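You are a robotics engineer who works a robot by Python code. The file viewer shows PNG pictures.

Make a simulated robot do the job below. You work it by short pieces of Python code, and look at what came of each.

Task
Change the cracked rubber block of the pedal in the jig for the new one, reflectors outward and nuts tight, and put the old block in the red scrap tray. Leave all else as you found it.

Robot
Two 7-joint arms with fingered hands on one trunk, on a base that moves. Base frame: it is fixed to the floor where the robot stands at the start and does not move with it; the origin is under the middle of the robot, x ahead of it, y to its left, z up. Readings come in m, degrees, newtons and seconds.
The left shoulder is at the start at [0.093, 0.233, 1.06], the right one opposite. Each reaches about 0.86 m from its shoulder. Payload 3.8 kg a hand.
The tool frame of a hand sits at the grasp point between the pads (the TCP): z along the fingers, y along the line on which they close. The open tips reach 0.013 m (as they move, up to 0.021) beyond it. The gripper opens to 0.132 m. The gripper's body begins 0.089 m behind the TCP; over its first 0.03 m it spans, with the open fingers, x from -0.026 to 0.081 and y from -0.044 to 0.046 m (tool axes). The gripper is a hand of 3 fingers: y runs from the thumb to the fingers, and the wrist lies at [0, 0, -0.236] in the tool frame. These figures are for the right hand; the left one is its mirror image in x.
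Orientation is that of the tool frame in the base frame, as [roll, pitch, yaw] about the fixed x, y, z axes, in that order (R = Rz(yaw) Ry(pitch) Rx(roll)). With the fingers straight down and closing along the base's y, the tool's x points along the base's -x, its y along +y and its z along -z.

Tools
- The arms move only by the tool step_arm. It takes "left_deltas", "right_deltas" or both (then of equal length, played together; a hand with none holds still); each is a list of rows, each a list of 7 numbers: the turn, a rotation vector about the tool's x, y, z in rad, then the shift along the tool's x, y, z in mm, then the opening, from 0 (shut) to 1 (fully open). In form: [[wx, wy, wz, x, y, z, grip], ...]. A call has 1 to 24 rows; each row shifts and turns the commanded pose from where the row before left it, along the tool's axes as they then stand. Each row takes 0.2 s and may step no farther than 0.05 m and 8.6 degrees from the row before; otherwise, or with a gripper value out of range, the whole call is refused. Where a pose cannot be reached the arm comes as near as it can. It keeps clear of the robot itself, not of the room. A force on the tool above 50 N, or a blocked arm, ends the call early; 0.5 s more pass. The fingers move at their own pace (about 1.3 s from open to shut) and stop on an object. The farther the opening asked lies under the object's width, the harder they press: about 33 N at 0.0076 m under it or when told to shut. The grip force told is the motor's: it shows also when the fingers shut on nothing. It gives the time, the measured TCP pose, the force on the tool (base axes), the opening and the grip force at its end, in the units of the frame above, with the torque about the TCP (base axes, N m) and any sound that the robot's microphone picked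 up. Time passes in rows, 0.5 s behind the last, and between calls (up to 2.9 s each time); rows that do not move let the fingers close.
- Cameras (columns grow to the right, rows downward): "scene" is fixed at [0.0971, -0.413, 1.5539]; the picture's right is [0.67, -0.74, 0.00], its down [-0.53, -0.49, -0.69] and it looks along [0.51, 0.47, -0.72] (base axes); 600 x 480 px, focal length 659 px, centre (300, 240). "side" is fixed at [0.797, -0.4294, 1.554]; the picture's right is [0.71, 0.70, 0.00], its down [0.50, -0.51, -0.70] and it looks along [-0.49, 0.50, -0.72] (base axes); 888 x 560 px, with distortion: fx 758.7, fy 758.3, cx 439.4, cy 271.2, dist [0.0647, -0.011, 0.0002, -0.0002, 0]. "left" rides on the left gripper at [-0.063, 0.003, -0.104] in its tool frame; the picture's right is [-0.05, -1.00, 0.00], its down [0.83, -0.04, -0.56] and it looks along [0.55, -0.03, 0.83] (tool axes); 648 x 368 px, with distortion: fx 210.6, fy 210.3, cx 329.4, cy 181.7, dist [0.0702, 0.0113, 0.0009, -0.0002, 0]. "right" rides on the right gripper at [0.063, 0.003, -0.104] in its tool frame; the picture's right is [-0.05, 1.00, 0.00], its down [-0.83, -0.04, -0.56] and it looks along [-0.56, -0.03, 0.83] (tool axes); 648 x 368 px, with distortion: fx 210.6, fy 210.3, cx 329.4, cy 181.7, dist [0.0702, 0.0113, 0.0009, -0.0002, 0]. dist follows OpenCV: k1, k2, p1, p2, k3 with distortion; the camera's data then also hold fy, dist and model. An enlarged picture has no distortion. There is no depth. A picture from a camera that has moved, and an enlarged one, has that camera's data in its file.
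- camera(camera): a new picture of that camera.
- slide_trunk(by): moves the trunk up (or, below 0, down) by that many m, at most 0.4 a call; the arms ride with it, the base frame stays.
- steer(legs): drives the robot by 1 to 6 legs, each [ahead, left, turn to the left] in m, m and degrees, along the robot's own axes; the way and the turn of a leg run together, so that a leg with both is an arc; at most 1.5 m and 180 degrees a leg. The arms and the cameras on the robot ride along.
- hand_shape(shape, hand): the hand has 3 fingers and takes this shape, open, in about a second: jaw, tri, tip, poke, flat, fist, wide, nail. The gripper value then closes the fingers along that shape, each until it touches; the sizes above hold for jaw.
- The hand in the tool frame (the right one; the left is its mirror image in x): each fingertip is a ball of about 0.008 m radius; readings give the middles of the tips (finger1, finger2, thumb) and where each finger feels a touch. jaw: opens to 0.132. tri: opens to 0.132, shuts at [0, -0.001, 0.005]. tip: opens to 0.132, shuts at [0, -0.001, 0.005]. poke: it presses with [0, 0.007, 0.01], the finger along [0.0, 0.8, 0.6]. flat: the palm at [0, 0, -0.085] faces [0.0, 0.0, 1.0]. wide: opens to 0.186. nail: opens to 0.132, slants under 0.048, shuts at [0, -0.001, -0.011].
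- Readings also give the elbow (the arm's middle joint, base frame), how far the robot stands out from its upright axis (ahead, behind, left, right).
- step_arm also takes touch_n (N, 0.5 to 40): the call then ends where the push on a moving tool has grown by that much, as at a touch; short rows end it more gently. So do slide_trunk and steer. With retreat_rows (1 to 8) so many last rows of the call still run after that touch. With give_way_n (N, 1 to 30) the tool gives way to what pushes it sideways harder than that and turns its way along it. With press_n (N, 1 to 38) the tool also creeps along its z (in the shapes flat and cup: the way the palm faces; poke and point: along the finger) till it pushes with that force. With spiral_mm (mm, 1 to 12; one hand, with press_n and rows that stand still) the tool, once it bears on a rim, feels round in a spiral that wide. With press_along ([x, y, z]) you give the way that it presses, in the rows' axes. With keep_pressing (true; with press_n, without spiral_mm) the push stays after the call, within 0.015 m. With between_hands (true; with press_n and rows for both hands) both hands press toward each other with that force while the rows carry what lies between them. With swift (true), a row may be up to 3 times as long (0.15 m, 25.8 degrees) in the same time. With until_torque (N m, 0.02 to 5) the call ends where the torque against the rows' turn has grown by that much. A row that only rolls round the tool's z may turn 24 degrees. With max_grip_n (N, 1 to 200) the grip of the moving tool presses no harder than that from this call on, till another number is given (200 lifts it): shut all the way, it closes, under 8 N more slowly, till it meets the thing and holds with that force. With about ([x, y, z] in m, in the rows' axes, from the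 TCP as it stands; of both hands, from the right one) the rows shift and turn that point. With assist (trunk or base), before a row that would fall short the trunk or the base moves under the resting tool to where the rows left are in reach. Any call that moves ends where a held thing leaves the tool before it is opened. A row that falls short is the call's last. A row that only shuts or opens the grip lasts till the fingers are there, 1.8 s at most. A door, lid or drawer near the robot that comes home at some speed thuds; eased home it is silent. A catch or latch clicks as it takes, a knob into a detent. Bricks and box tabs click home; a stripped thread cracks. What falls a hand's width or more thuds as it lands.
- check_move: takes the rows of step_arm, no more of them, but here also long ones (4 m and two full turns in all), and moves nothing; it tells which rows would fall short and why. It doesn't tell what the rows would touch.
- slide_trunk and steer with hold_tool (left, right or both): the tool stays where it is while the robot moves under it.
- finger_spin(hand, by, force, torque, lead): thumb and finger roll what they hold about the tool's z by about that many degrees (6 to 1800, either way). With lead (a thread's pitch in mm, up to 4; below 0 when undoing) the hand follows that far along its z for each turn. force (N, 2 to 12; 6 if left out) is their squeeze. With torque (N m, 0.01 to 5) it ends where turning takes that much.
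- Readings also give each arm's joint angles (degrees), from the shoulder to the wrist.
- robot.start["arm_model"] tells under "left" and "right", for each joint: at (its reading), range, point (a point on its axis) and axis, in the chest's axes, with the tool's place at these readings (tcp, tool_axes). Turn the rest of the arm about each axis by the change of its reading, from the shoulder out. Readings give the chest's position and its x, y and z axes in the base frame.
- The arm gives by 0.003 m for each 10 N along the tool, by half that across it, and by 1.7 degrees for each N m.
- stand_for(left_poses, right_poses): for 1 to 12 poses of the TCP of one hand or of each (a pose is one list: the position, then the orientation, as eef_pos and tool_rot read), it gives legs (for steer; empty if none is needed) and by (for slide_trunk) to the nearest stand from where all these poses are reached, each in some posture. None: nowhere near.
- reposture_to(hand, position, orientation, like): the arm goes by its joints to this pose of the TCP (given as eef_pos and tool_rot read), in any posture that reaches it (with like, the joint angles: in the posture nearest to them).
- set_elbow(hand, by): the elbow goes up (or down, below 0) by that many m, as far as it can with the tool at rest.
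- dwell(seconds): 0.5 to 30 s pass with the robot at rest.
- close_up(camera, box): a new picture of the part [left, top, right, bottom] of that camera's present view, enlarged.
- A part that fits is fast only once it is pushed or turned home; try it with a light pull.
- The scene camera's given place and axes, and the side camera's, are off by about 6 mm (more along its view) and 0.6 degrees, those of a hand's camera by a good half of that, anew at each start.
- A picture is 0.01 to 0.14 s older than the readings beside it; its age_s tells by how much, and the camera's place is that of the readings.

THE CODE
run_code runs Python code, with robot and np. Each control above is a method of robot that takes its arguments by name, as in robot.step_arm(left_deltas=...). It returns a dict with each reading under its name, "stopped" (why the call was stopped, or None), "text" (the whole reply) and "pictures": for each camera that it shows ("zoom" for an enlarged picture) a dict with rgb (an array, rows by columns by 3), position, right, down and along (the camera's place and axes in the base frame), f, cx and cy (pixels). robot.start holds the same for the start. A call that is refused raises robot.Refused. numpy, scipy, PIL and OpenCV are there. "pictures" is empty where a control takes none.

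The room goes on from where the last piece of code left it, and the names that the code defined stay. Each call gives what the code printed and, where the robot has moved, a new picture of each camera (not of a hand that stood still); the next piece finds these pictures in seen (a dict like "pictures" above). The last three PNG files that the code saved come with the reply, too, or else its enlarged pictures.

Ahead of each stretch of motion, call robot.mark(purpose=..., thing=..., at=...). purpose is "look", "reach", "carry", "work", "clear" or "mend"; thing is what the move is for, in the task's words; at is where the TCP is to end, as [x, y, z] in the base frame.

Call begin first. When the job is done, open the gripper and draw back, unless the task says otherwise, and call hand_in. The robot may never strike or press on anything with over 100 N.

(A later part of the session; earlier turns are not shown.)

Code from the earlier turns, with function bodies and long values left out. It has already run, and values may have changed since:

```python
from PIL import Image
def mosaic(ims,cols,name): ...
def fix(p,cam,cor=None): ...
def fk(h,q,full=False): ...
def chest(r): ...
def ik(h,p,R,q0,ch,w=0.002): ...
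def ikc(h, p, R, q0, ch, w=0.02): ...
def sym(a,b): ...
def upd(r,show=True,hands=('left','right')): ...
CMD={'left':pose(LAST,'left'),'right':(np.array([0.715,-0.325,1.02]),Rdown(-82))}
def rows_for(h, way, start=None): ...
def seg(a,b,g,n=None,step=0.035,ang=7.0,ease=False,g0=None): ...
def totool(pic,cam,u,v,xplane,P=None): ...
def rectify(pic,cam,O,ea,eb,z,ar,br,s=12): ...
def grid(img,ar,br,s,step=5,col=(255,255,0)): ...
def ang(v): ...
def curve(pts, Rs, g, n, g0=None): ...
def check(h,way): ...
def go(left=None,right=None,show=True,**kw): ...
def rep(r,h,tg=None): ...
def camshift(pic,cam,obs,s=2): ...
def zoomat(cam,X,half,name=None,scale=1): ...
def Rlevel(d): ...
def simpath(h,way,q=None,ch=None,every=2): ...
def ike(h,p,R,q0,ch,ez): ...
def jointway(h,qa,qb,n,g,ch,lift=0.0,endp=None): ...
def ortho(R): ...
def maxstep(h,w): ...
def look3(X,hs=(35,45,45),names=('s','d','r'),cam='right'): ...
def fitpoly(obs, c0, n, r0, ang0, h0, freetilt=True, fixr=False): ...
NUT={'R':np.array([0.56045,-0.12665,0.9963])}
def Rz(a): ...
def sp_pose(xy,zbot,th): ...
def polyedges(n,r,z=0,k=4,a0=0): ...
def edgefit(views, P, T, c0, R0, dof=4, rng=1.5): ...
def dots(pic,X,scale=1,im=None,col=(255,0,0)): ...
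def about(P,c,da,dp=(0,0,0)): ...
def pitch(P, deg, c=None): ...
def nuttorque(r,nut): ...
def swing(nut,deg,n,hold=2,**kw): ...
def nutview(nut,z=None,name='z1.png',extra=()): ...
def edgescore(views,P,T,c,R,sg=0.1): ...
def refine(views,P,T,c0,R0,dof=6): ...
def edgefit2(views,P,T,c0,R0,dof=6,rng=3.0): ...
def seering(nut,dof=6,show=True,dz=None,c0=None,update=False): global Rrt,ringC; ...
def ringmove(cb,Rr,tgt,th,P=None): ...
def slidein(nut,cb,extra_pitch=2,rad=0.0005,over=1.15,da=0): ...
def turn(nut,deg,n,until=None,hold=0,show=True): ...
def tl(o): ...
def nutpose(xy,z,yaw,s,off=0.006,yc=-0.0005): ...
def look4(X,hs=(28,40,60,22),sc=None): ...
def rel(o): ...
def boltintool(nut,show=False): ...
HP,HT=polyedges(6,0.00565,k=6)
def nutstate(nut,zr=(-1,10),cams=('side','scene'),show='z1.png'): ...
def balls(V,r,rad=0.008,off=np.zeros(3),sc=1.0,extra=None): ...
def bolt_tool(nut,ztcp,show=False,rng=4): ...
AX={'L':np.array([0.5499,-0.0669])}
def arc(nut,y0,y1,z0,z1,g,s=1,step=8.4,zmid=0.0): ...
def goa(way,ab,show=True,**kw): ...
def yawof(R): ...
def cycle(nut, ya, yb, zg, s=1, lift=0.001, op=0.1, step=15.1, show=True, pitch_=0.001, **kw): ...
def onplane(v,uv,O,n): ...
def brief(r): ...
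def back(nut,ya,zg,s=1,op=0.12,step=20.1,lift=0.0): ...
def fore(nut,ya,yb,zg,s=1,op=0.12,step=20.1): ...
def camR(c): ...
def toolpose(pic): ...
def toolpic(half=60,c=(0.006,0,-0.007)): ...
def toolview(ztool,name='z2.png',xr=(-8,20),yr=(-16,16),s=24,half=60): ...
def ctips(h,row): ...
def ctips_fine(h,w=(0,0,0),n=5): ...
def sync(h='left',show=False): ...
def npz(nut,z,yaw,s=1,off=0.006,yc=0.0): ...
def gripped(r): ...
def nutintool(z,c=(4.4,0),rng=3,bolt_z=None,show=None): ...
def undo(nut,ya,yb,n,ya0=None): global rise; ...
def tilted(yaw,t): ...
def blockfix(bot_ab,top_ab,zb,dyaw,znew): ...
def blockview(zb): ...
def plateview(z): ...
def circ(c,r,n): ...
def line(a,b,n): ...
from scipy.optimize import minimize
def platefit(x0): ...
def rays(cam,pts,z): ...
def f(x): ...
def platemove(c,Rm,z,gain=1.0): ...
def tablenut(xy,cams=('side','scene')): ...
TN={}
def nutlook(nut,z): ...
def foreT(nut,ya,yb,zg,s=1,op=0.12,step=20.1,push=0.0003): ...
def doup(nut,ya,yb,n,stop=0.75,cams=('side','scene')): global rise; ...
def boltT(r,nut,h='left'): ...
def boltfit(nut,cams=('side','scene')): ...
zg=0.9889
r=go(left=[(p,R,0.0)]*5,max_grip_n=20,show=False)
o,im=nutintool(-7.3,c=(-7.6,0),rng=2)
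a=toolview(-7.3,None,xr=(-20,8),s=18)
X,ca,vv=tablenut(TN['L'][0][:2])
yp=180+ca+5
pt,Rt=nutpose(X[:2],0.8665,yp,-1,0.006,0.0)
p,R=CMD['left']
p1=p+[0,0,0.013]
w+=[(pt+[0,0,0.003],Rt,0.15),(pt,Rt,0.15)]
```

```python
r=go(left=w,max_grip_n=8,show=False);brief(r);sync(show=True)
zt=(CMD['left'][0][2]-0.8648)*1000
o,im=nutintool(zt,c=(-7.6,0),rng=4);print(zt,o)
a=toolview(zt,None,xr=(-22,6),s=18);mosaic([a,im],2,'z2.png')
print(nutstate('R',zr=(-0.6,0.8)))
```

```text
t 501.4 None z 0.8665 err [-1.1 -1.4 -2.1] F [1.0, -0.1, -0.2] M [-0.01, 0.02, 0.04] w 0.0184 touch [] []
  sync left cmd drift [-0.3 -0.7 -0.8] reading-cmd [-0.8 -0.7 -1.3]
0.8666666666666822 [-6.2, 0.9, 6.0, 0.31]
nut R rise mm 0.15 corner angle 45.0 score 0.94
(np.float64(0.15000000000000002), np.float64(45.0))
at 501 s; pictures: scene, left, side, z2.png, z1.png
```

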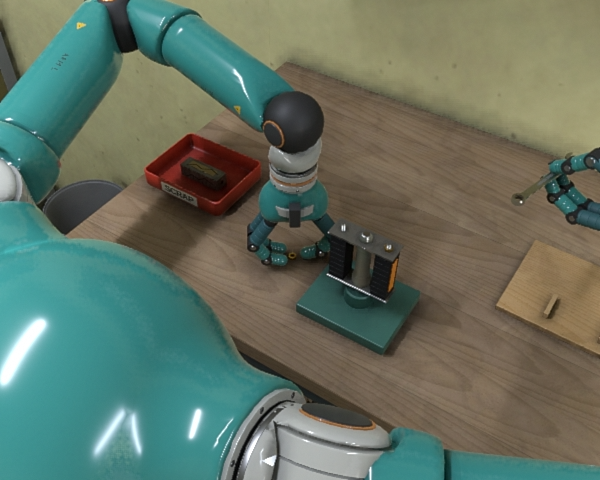

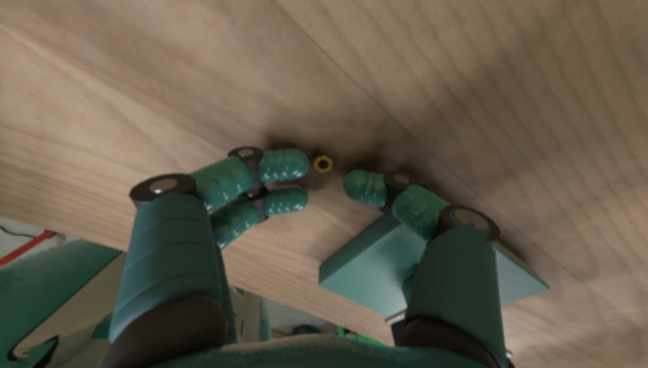

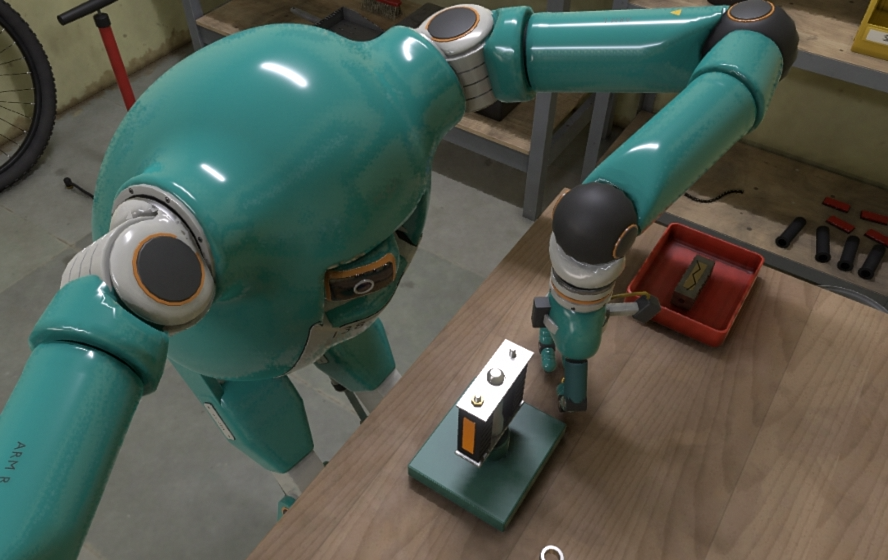

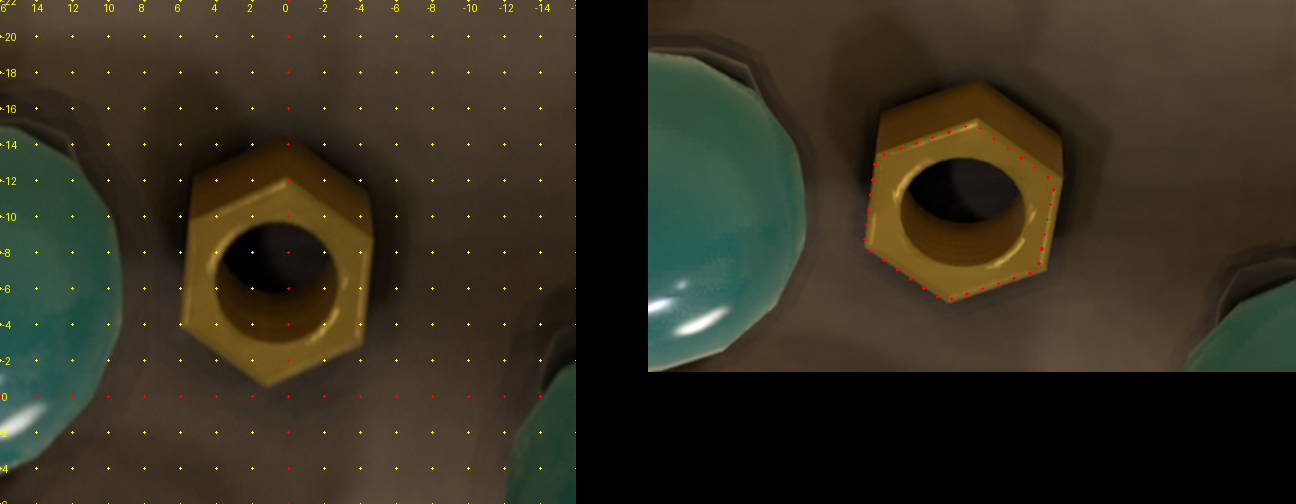

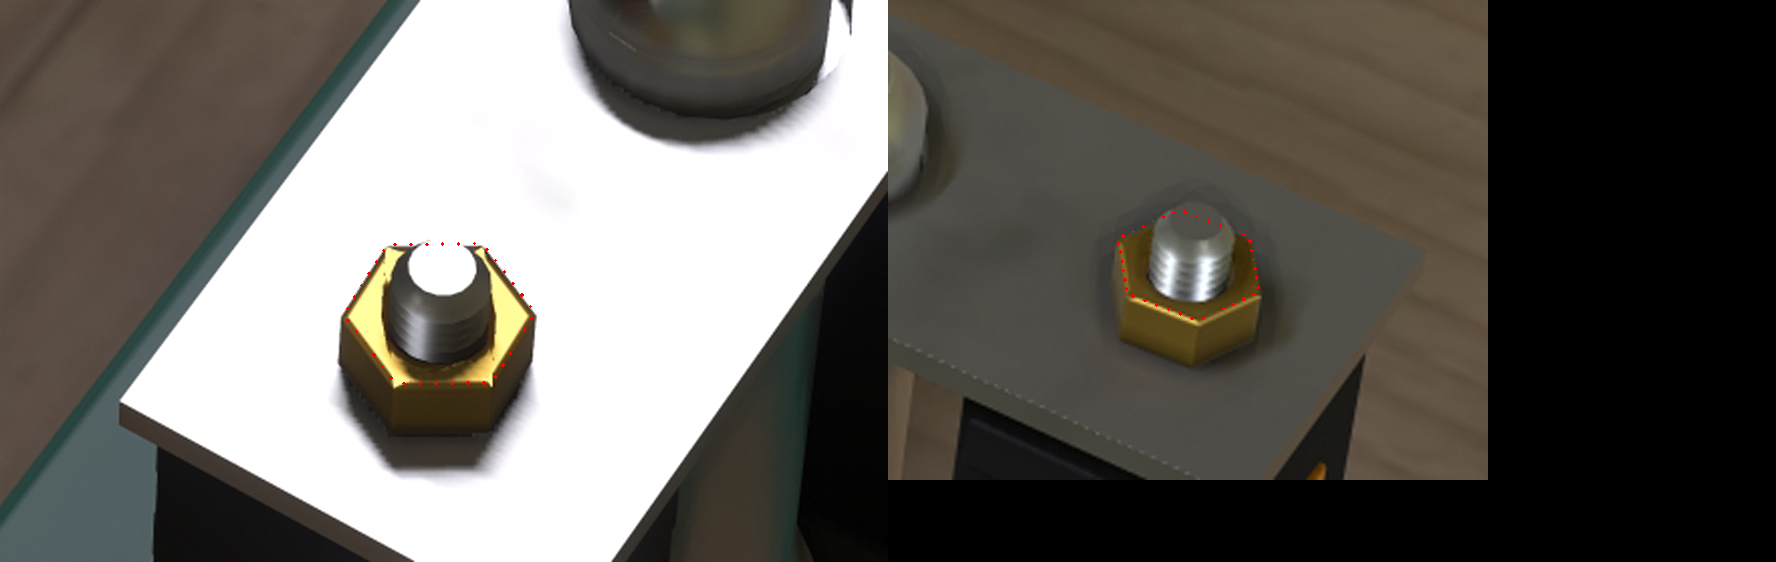

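```python
print(r['left_fingertips'])
p,R=CMD['left'];p1=p+R@np.array([0.0009,0.0009,0])
w=[(p1+[0,0,-0.003],R,0.14),(p1+[0,0,-0.006],R,0.14)]+[(np.array([p1[0],p1[1],z]),R,0.14) for z in (0.8585,0.8572,0.8560,0.8550)]
r=go(left=w,touch_n=2.0,show=False);brief(r);sync(show=True);print(CMD['left'][0],r['left_fingertips'])
zt=(CMD['left'][0][2]-0.8648)*1000
o,im=nutintool(-8.0,c=(-7.6,0),rng=3);print(zt,o)
a=toolview(-8.0,None,xr=(-22,6),s=18);mosaic([a,im],2,'z2.png')
```

```text
[[-0.0115, 0.0173, -0.0113], [0.0118, 0.0169, -0.0108], [0.0001, -0.0188, -0.012]]
t 503.1 stopped in row 6 (left hand): the force on the tool changed by as much as was asked; the commanded pose now lies on the row's line, as far along as the tool got z 0.857 err [-1.4 -0.7  0. ] F [0.9, 0.5, -0.2] M [-0.04, 0.0, -0.01] w 0.0183 touch [None, None, (0.1, -18.8, -3.0)] []
  sync left cmd drift [ 0.1 -0.1 -0.2] reading-cmd [-1.5 -0.7  0.2]
[0.5539 0.0249 0.8568] [[-0.0115, 0.0173, -0.0113], [0.0118, 0.0169, -0.0108], [0.0001, -0.0188, -0.012]]
-8.008333333333395 [-8.1, -0.5, 6.0, 0.39]
at 503 s; pictures: scene, left, side, z2.png
```

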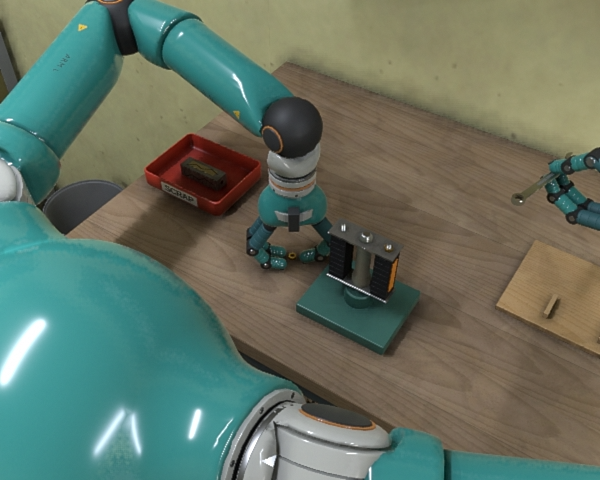

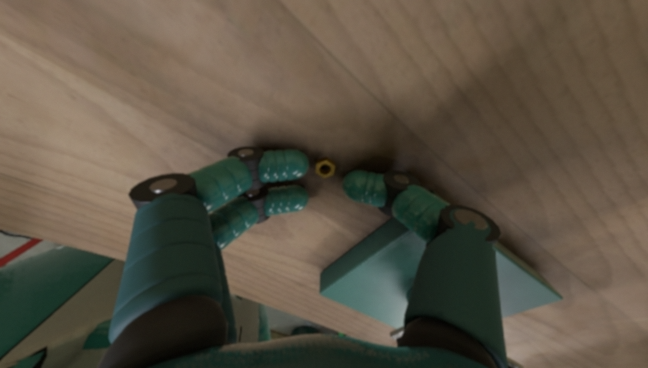

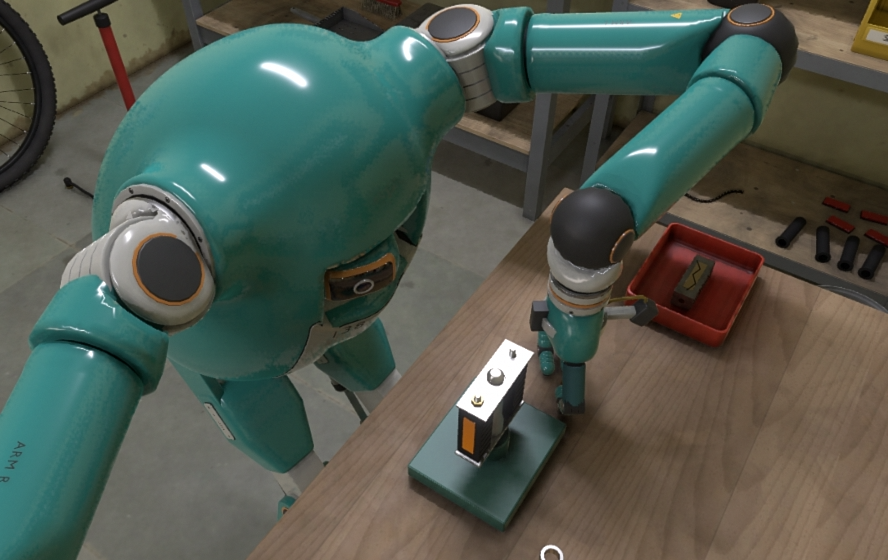

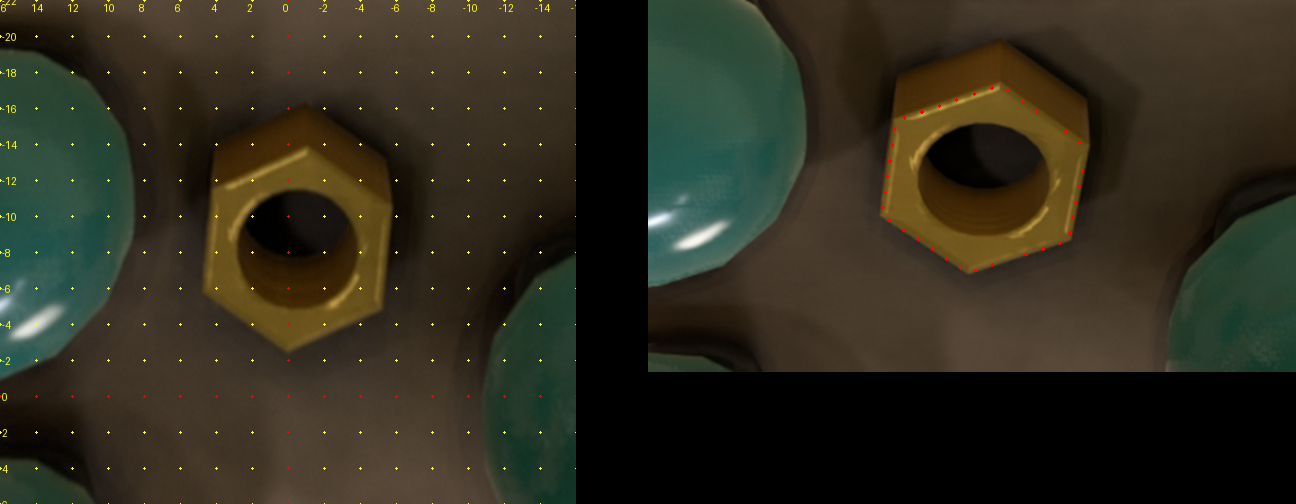

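```python
p,R=CMD['left'];p1=p+R@np.array([-0.0005,0.0,0]);p1[2]=0.8578
r=go(left=[(p1,R,0.11),(p1,R,0.0),(p1,R,0.0)],max_grip_n=8,show=False);brief(r);sync(show=True)
o,im=nutintool(-7.0,c=(-7.6,0),rng=3);print(o,r['left_fingertips'])
a=toolview(-7.0,None,xr=(-22,6),s=18);mosaic([a,im],2,'z2.png')
xl_,vv=boltfit('L');print(xl_,NUT['L']);mosaic(vv,2,'z1.png')
```

```text
t 505.1 None z 0.8578 err [-1.9  0.5  0.4] F [-0.6, 0.7, 1.3] M [0.02, -0.02, 0.02] w 0.0015 touch [(-8.0, 3.9, -3.5), None, (-4.4, -5.4, -2.8)] []
  sync left cmd drift [-0.1  0.1 -0.1] reading-cmd [-1.9  0.4  0.5]
[-8.4, -1.2, 10.0, 0.28] [[-0.0122, 0.01, -0.0101], [0.0117, 0.0048, -0.0134], [0.0006, -0.0108, -0.0124]]
bolt L shift [ 0.14 -0.12] 0.63
[ 0.5498 -0.0656] [ 0.5496 -0.0655  0.9961]
at 505 s; pictures: scene, left, side, z2.png, z1.png
```

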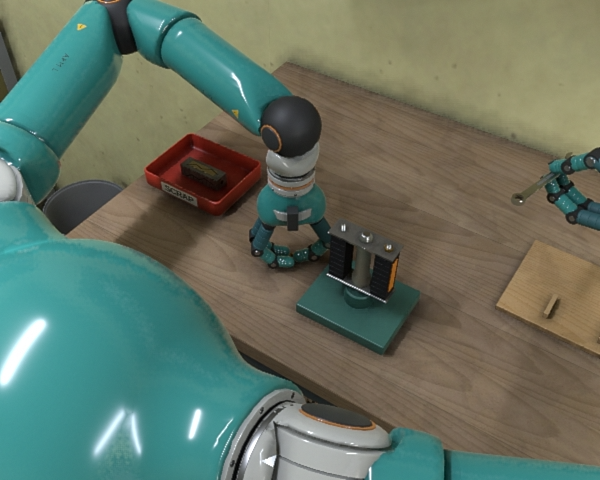

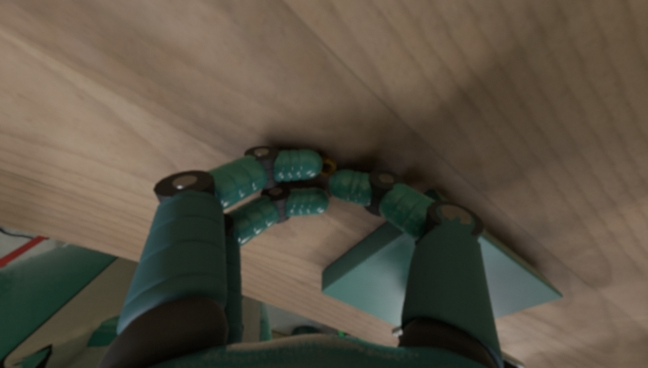

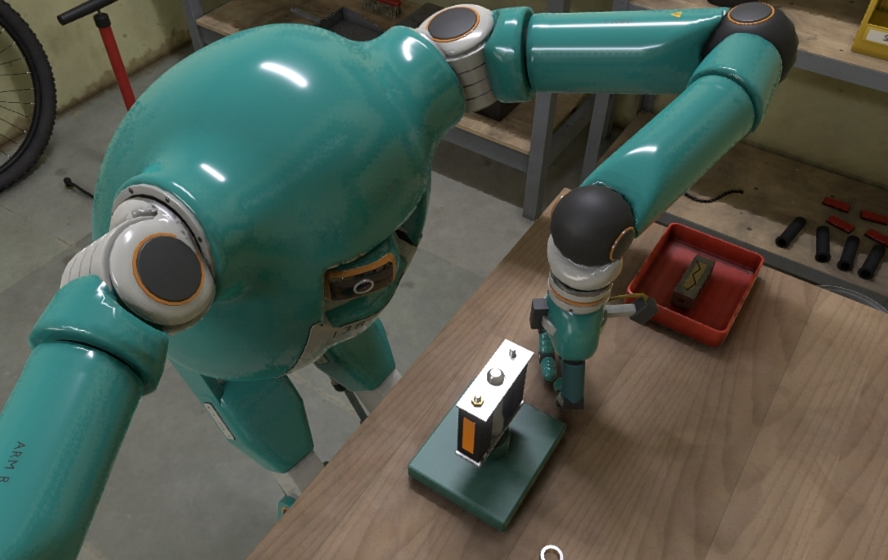

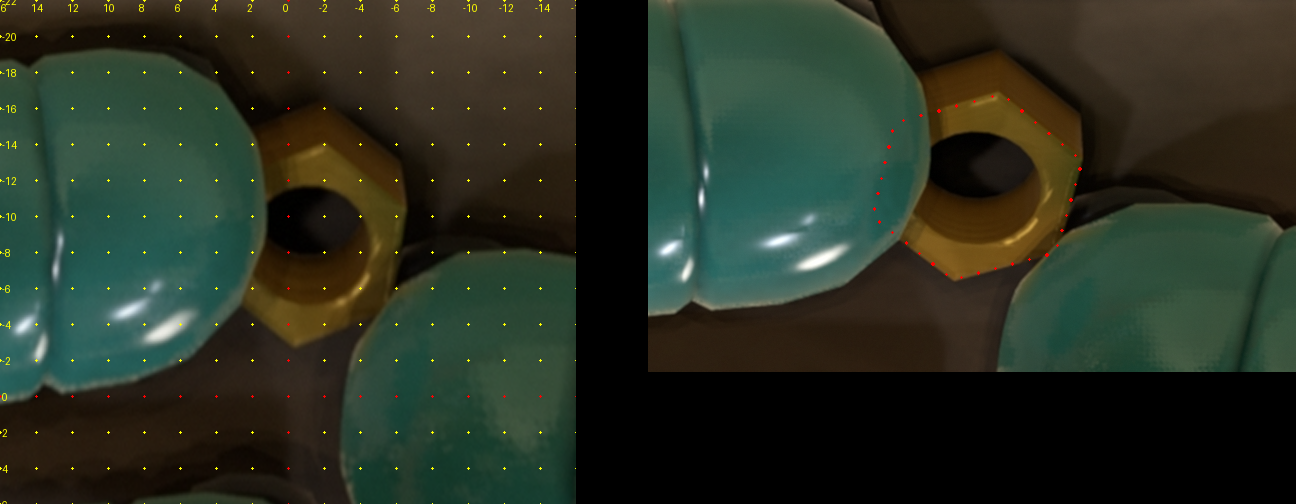

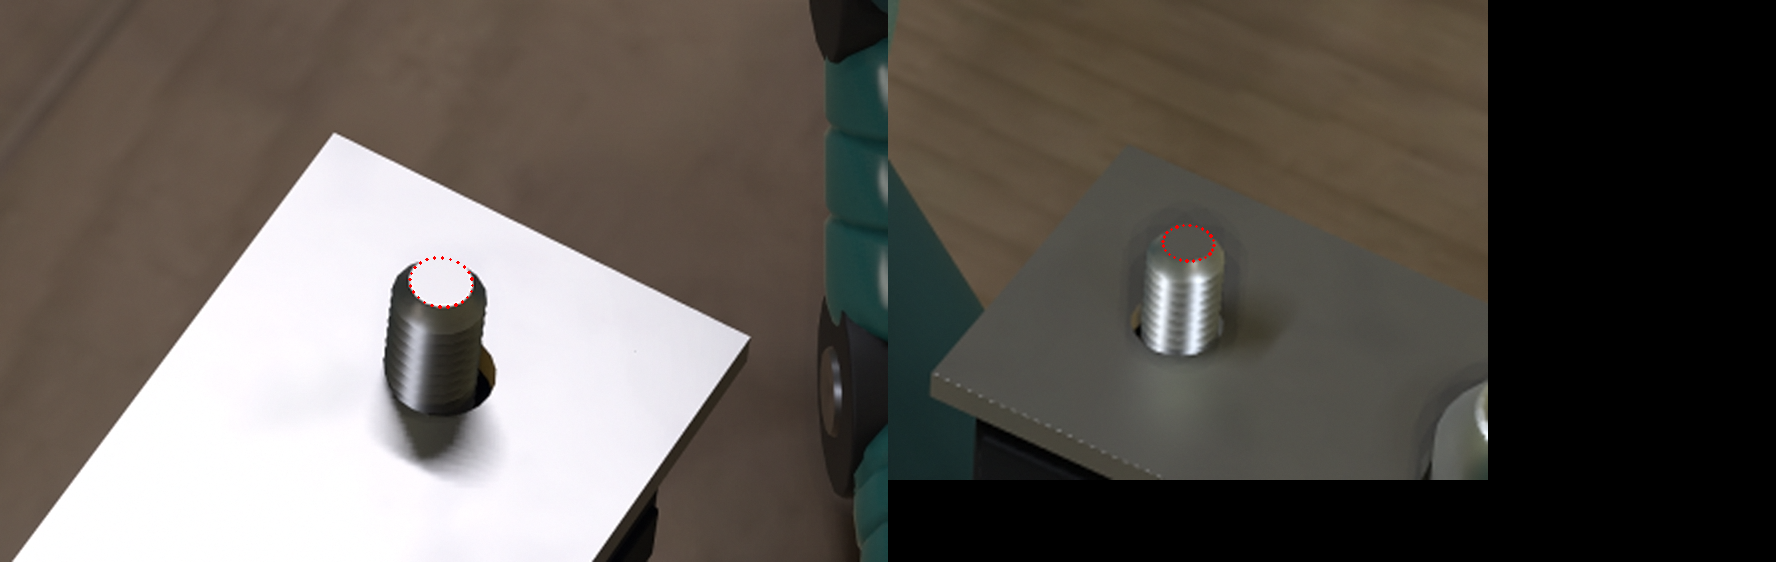

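```python
NUT['L'][:2]=xl_;AX['L']=NUT['L'][:2]+np.array([-0.0004,0.0])
robot.mark(purpose='carry',thing='left nut',at=[float(x) for x in npz('L',0.994,170,-1)[0]])
p,R=CMD['left']
r=go(left=[(p+[0,0,dz],R,0.0) for dz in (0.003,0.009,0.018)],show=False);brief(r);sync(show=True)
o,im=nutintool(-7.0,c=(-8.0,-0.8),rng=2);print(o,r['left_fingertips'])
a=toolview(-7.0,None,xr=(-22,6),s=18);mosaic([a,im],2,'z2.png')
p,R=CMD['left'];X=p+R@np.array([-0.0065,-0.001,-0.005])
mosaic([Image.fromarray(zoomat('scene',X,18)['rgb'])],1,'z1.png')
```

```text
t 506.1 None z 0.8758 err [-1.   0.7 -0. ] F [0.0, -0.3, -0.6] M [0.02, 0.0, 0.0] w 0.0014 touch [(-8.3, 4.5, -3.9), None, (-4.7, -5.3, -3.4)] []
  sync left cmd drift [0.  0.1 0. ] reading-cmd [-1.   0.6 -0. ]
[-8.6, -1.3, 7.0, 0.21] [[-0.0122, 0.01, -0.0101], [0.0119, 0.0037, -0.0127], [0.0006, -0.0108, -0.0124]]
at 506 s; pictures: scene, left, side, z2.png, z1.png
```

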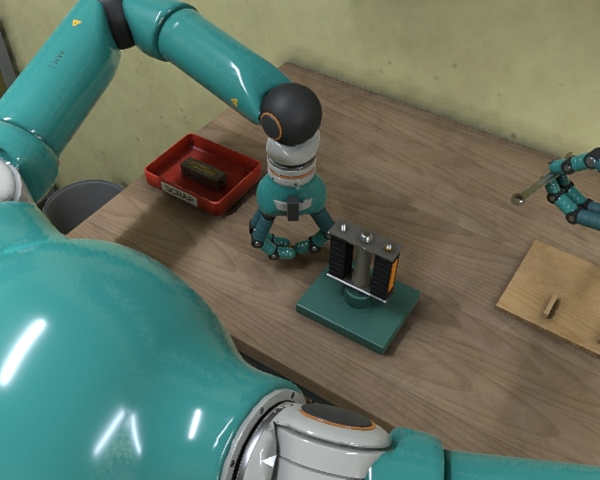

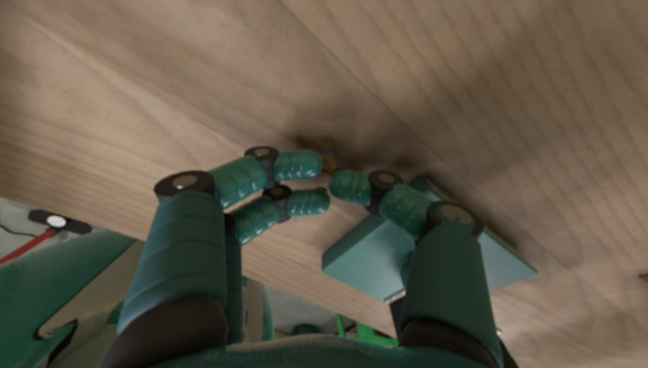

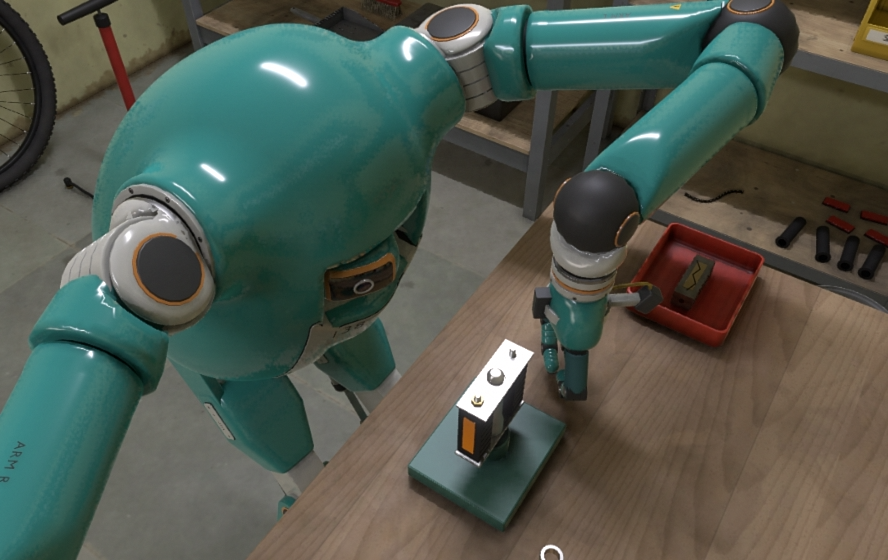

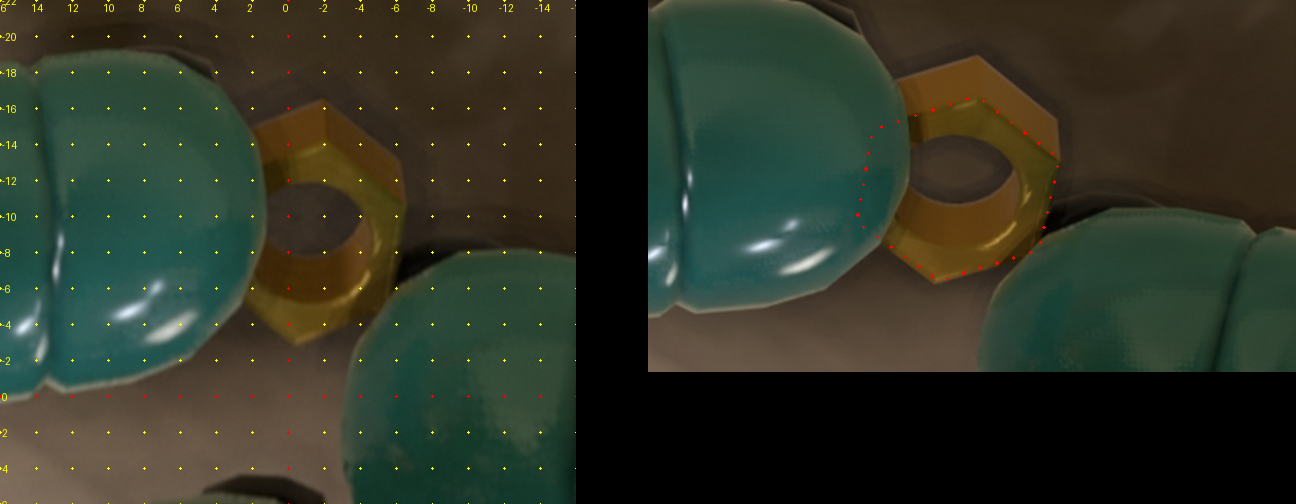

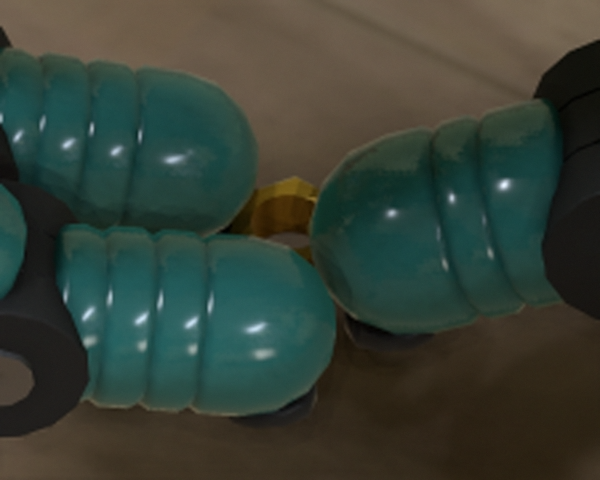

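```python
p,R=CMD['left']
pt,Rt=nutpose(AX['L'],1.0040,170,-1,0.007,-0.001)
w=curve([p,p+[0,0.012,0.08],[p[0],p[1]+0.012,1.06],[pt[0],pt[1]+0.02,1.045],pt+[0,0,0.008]],(R,Rt),0.0,14)
w+=[(pt+[0,0,0.003],Rt,0.0),(pt,Rt,0.0),(pt,Rt,0.0)]
for q in w: print(np.round(q[0],3),round(yawof(q[1])))
print(check('left',w))
r=go(left=w,show=False);brief(r);sync(show=True)
o,im=nutintool(-7.0,c=(-8.4,-1.2),rng=1.5);print(o)
zb=(CMD['left'][0][2]-1.0011)*1000
a=toolview(zb,None,xr=(-22,6),s=18);mosaic([a,im],2,'z2.png')
X=np.array([*NUT['L'][:2],1.004])
mosaic([Image.fromarray(zoomat('side',X,30)['rgb']),Image.fromarray(zoomat('scene',X,18)['rgb'])],2,'z1.png')
v=zoomat('right',X,14);Image.fromarray(v['rgb']).rotate(-90,expand=True).resize((736,1296),Image.LANCZOS).crop((0,248,736,1048)).save('z3.png')
```

```text
[0.554 0.028 0.899] 222
[0.554 0.03  0.923] 218
[0.554 0.03  0.946] 214
[0.553 0.028 0.967] 210
[0.553 0.024 0.986] 206
[0.552 0.018 1.003] 202
[0.551 0.01  1.016] 198
[0.549 0.    1.025] 194
[ 0.548 -0.011  1.031] 190
[ 0.546 -0.023  1.033] 186
[ 0.545 -0.035  1.032] 182
[ 0.544 -0.046  1.028] 178
[ 0.543 -0.056  1.021] 174
[ 0.543 -0.063  1.012] 170
[ 0.543 -0.063  1.007] 170
[ 0.543 -0.063  1.004] 170
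[ 0.543 -0.063  1.004] 170
every row is in reach
left fingertips at the last pose, as now bent (base frame): [[0.556, -0.055, 1.015], [0.532, -0.057, 1.018], [0.541, -0.074, 1.017]]
t 509.5 None z 1.004 err [-0.1 -0.7 -1.1] F [-0.7, 0.3, -0.1] M [0.03, -0.01, -0.01] w 0.0014 touch [(-8.1, 4.7, -4.5), None, (-4.9, -5.0, -3.4)] []
  sync left cmd drift [-0.   0.5  0.6] reading-cmd [-0.1 -1.2 -1.7]
[-8.6, -0.9, 9.0, 0.28]
at 510 s; pictures: scene, left, side, z2.png, z1.png, z3.png
```

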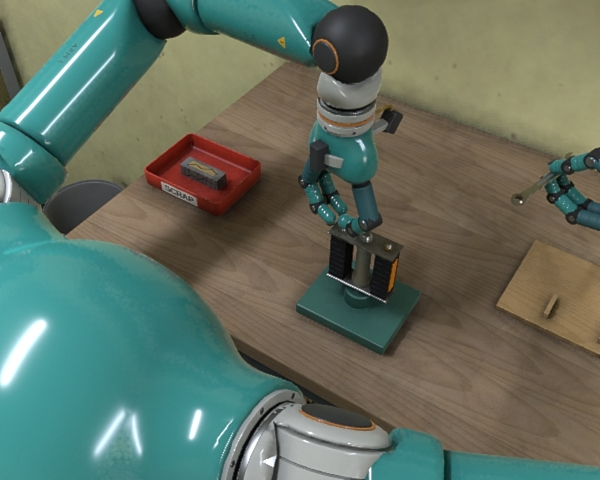

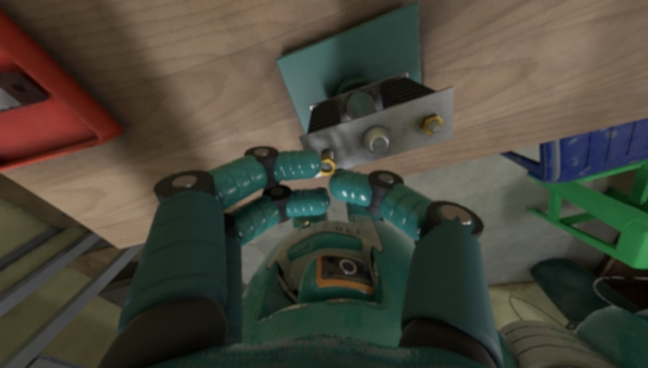

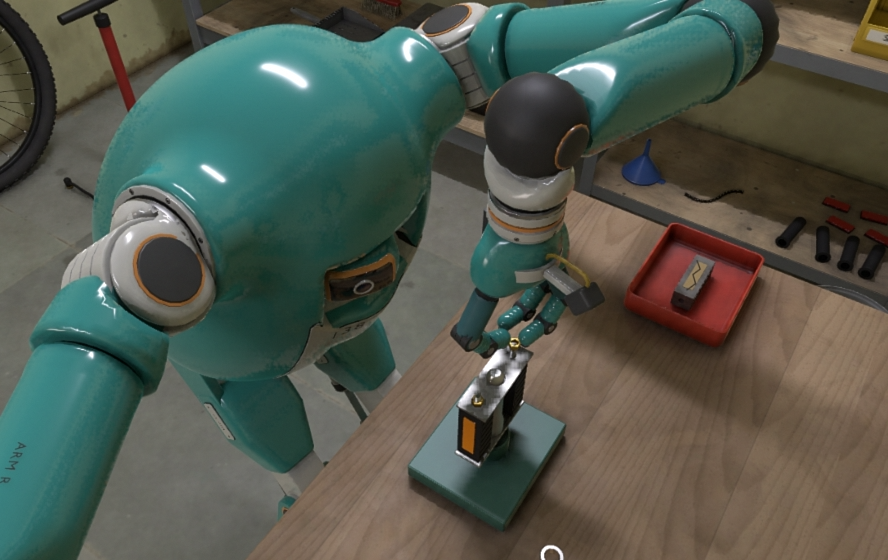

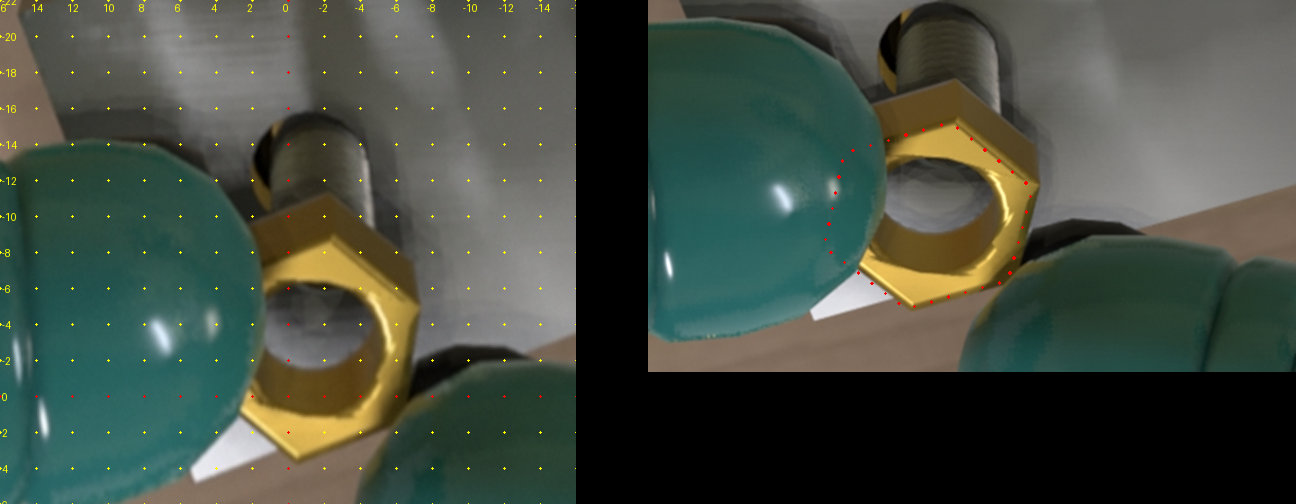

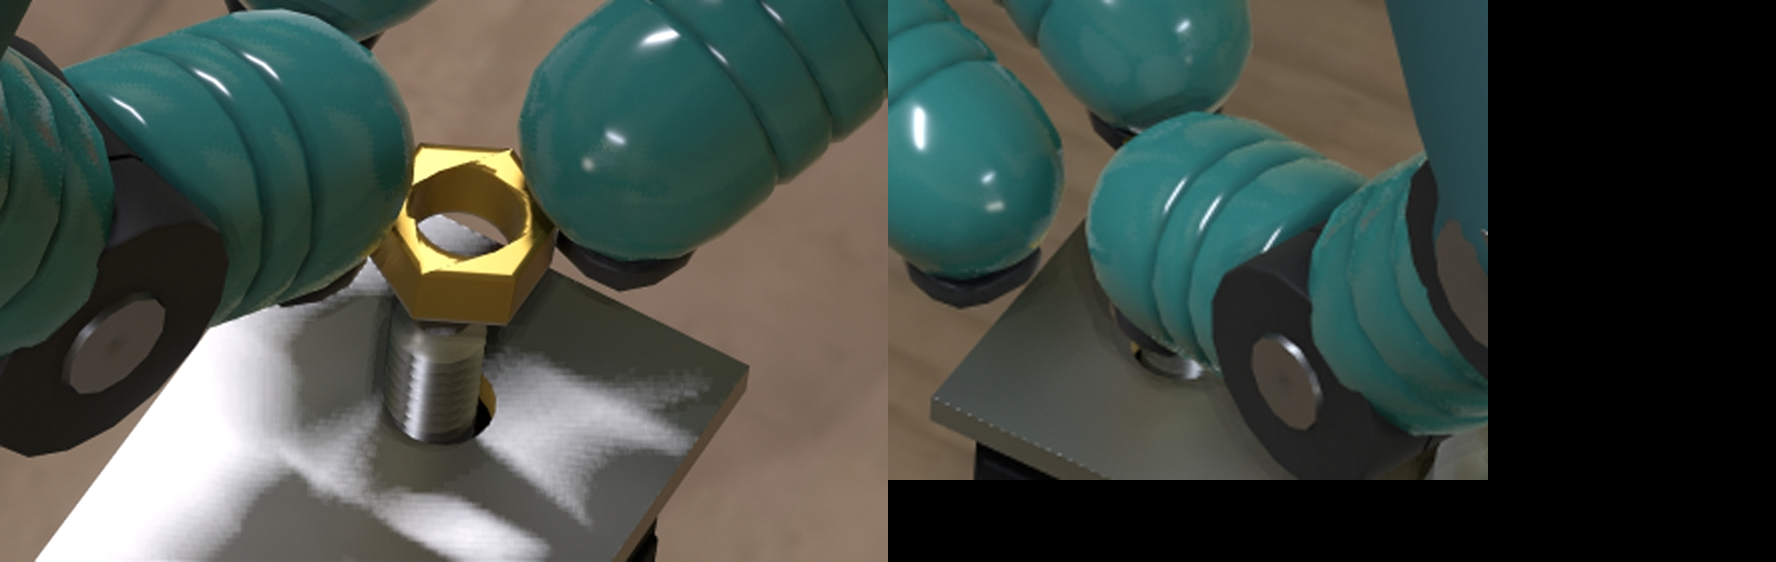

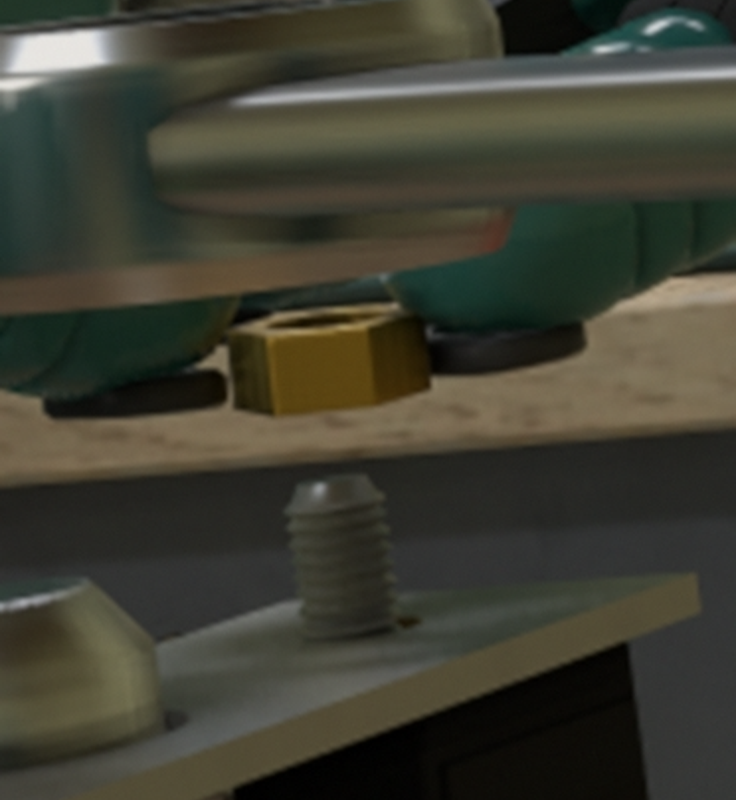

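```python
def heldnut(nut,z):
    X0=np.array([*NUT[nut][:2],z]);v=fix(zoomat('side',X0,30),'side')
    def sc(x): return edgescore([v],HP,HT,X0+np.array([x[0],x[1],0])/1000,Rz(x[2]),0.12)[0]+0.6*edgescore([v],HP,HT,X0+np.array([x[0],x[1],-4.6])/1000,Rz(x[2]),0.12)[0]
    g=np.arange(-3,3.1,0.25)
    b=max((sc((a,b_,t)),a,b_,t) for a in g for b_ in g for t in np.arange(0,60,5.))
    s=minimize(lambda x:-sc(x),b[1:],method='Powell',options=dict(direc=np.diag([.2,.2,2]),xtol=0.02));x=s.x
    print('z',z,'offset mm',np.round(x,2),round(-s.fun,2));return x,dots(v,X0+np.array([x[0],x[1],0])/1000+HP@Rz(x[2]).T)
x,im=heldnut('L',1.0100);mosaic([im],1,'z1.png')
vr=zoomat('right',np.array([*NUT['L'][:2],1.004]),14)
d=np.array([*NUT['L'][:2],1.004])-np.array(vr['position']);print(vr['position'],d/np.linalg.norm(d),vr['right'],vr['down'])
print(np.array([*NUT['L'][:2],1.004])-np.array([0.797,-0.4294,1.554]))
```

```text
z 1.01 offset mm [ 0.04  1.1  40.08] 0.51
[ 0.8317 -0.3267  1.0374] [-0.731   0.6769 -0.0866] [-0.0731 -0.1075 -0.9915] [-0.8709 -0.4776  0.116 ]
[-0.2472  0.3638 -0.55  ]
at 510 s; pictures: z1.png
```

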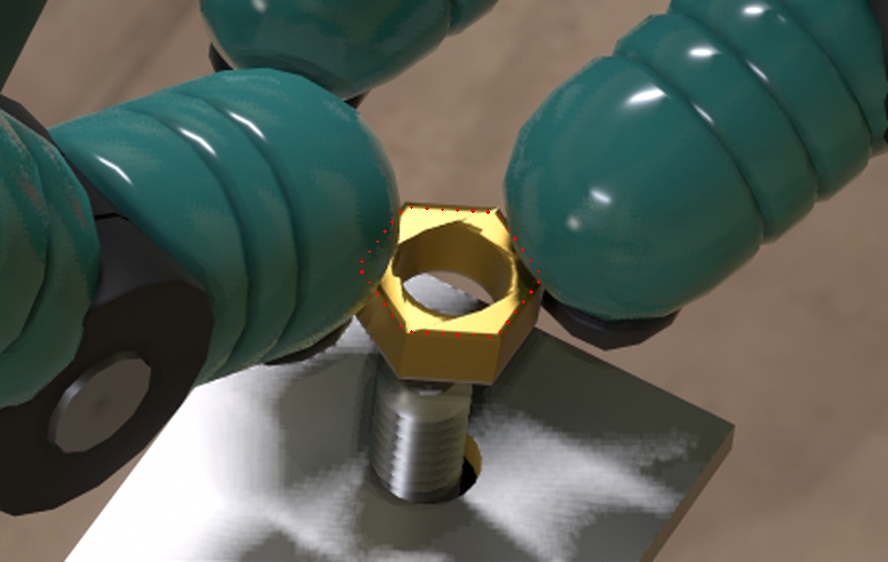

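```python
p,R=CMD['left'];p1=p+np.array([-0.0001,-0.0010,0])
zs=[p[2]-0.001,p[2]-0.002]+list(np.arange(p[2]-0.003,0.9925,-0.0012))
w=[(np.array([p1[0],p1[1],z]),R,0.0) for z in zs]
r=go(left=w,touch_n=2.5,show=False);brief(r);sync(show=True);print(CMD['left'][0])
o,im=nutintool(-7.0,c=(-8.4,-1.2),rng=1.5);print(o)
a=toolview(-7.0,None,xr=(-22,6),s=18);mosaic([a,im],2,'z2.png')
print(nutstate('L',zr=(2,9),cams=('side',)))
X=np.array([*NUT['L'][:2],1.000])
v=zoomat('right',X,14);Image.fromarray(v['rgb']).rotate(-90,expand=True).resize((736,1296),Image.LANCZOS).crop((0,248,736,1048)).save('z3.png')
```

```text
t 512.2 stopped in row 10 (left hand): the force on the tool changed by as much as was asked; the commanded pose now lies on the row's line, as far along as the tool got z 0.9948 err [ 0.5 -0.4 -0. ] F [0.4, -0.4, 0.8] M [0.02, -0.03, 0.0] w 0.0005 touch [(-6.9, 3.9, -3.2), None, (-5.3, -4.8, -2.9)] []
  sync left cmd drift [-0.  -0.1 -0.1] reading-cmd [ 0.5 -0.3  0.1]
[ 0.5425 -0.064   0.9947]
[-7.7, -1.5, 0.0, 0.25]
nut L rise mm 5.65 corner angle 33.0 score 0.42
(np.float64(5.650000000000003), np.float64(33.0))
at 512 s; pictures: scene, left, side, z2.png, z1.png, z3.png
```

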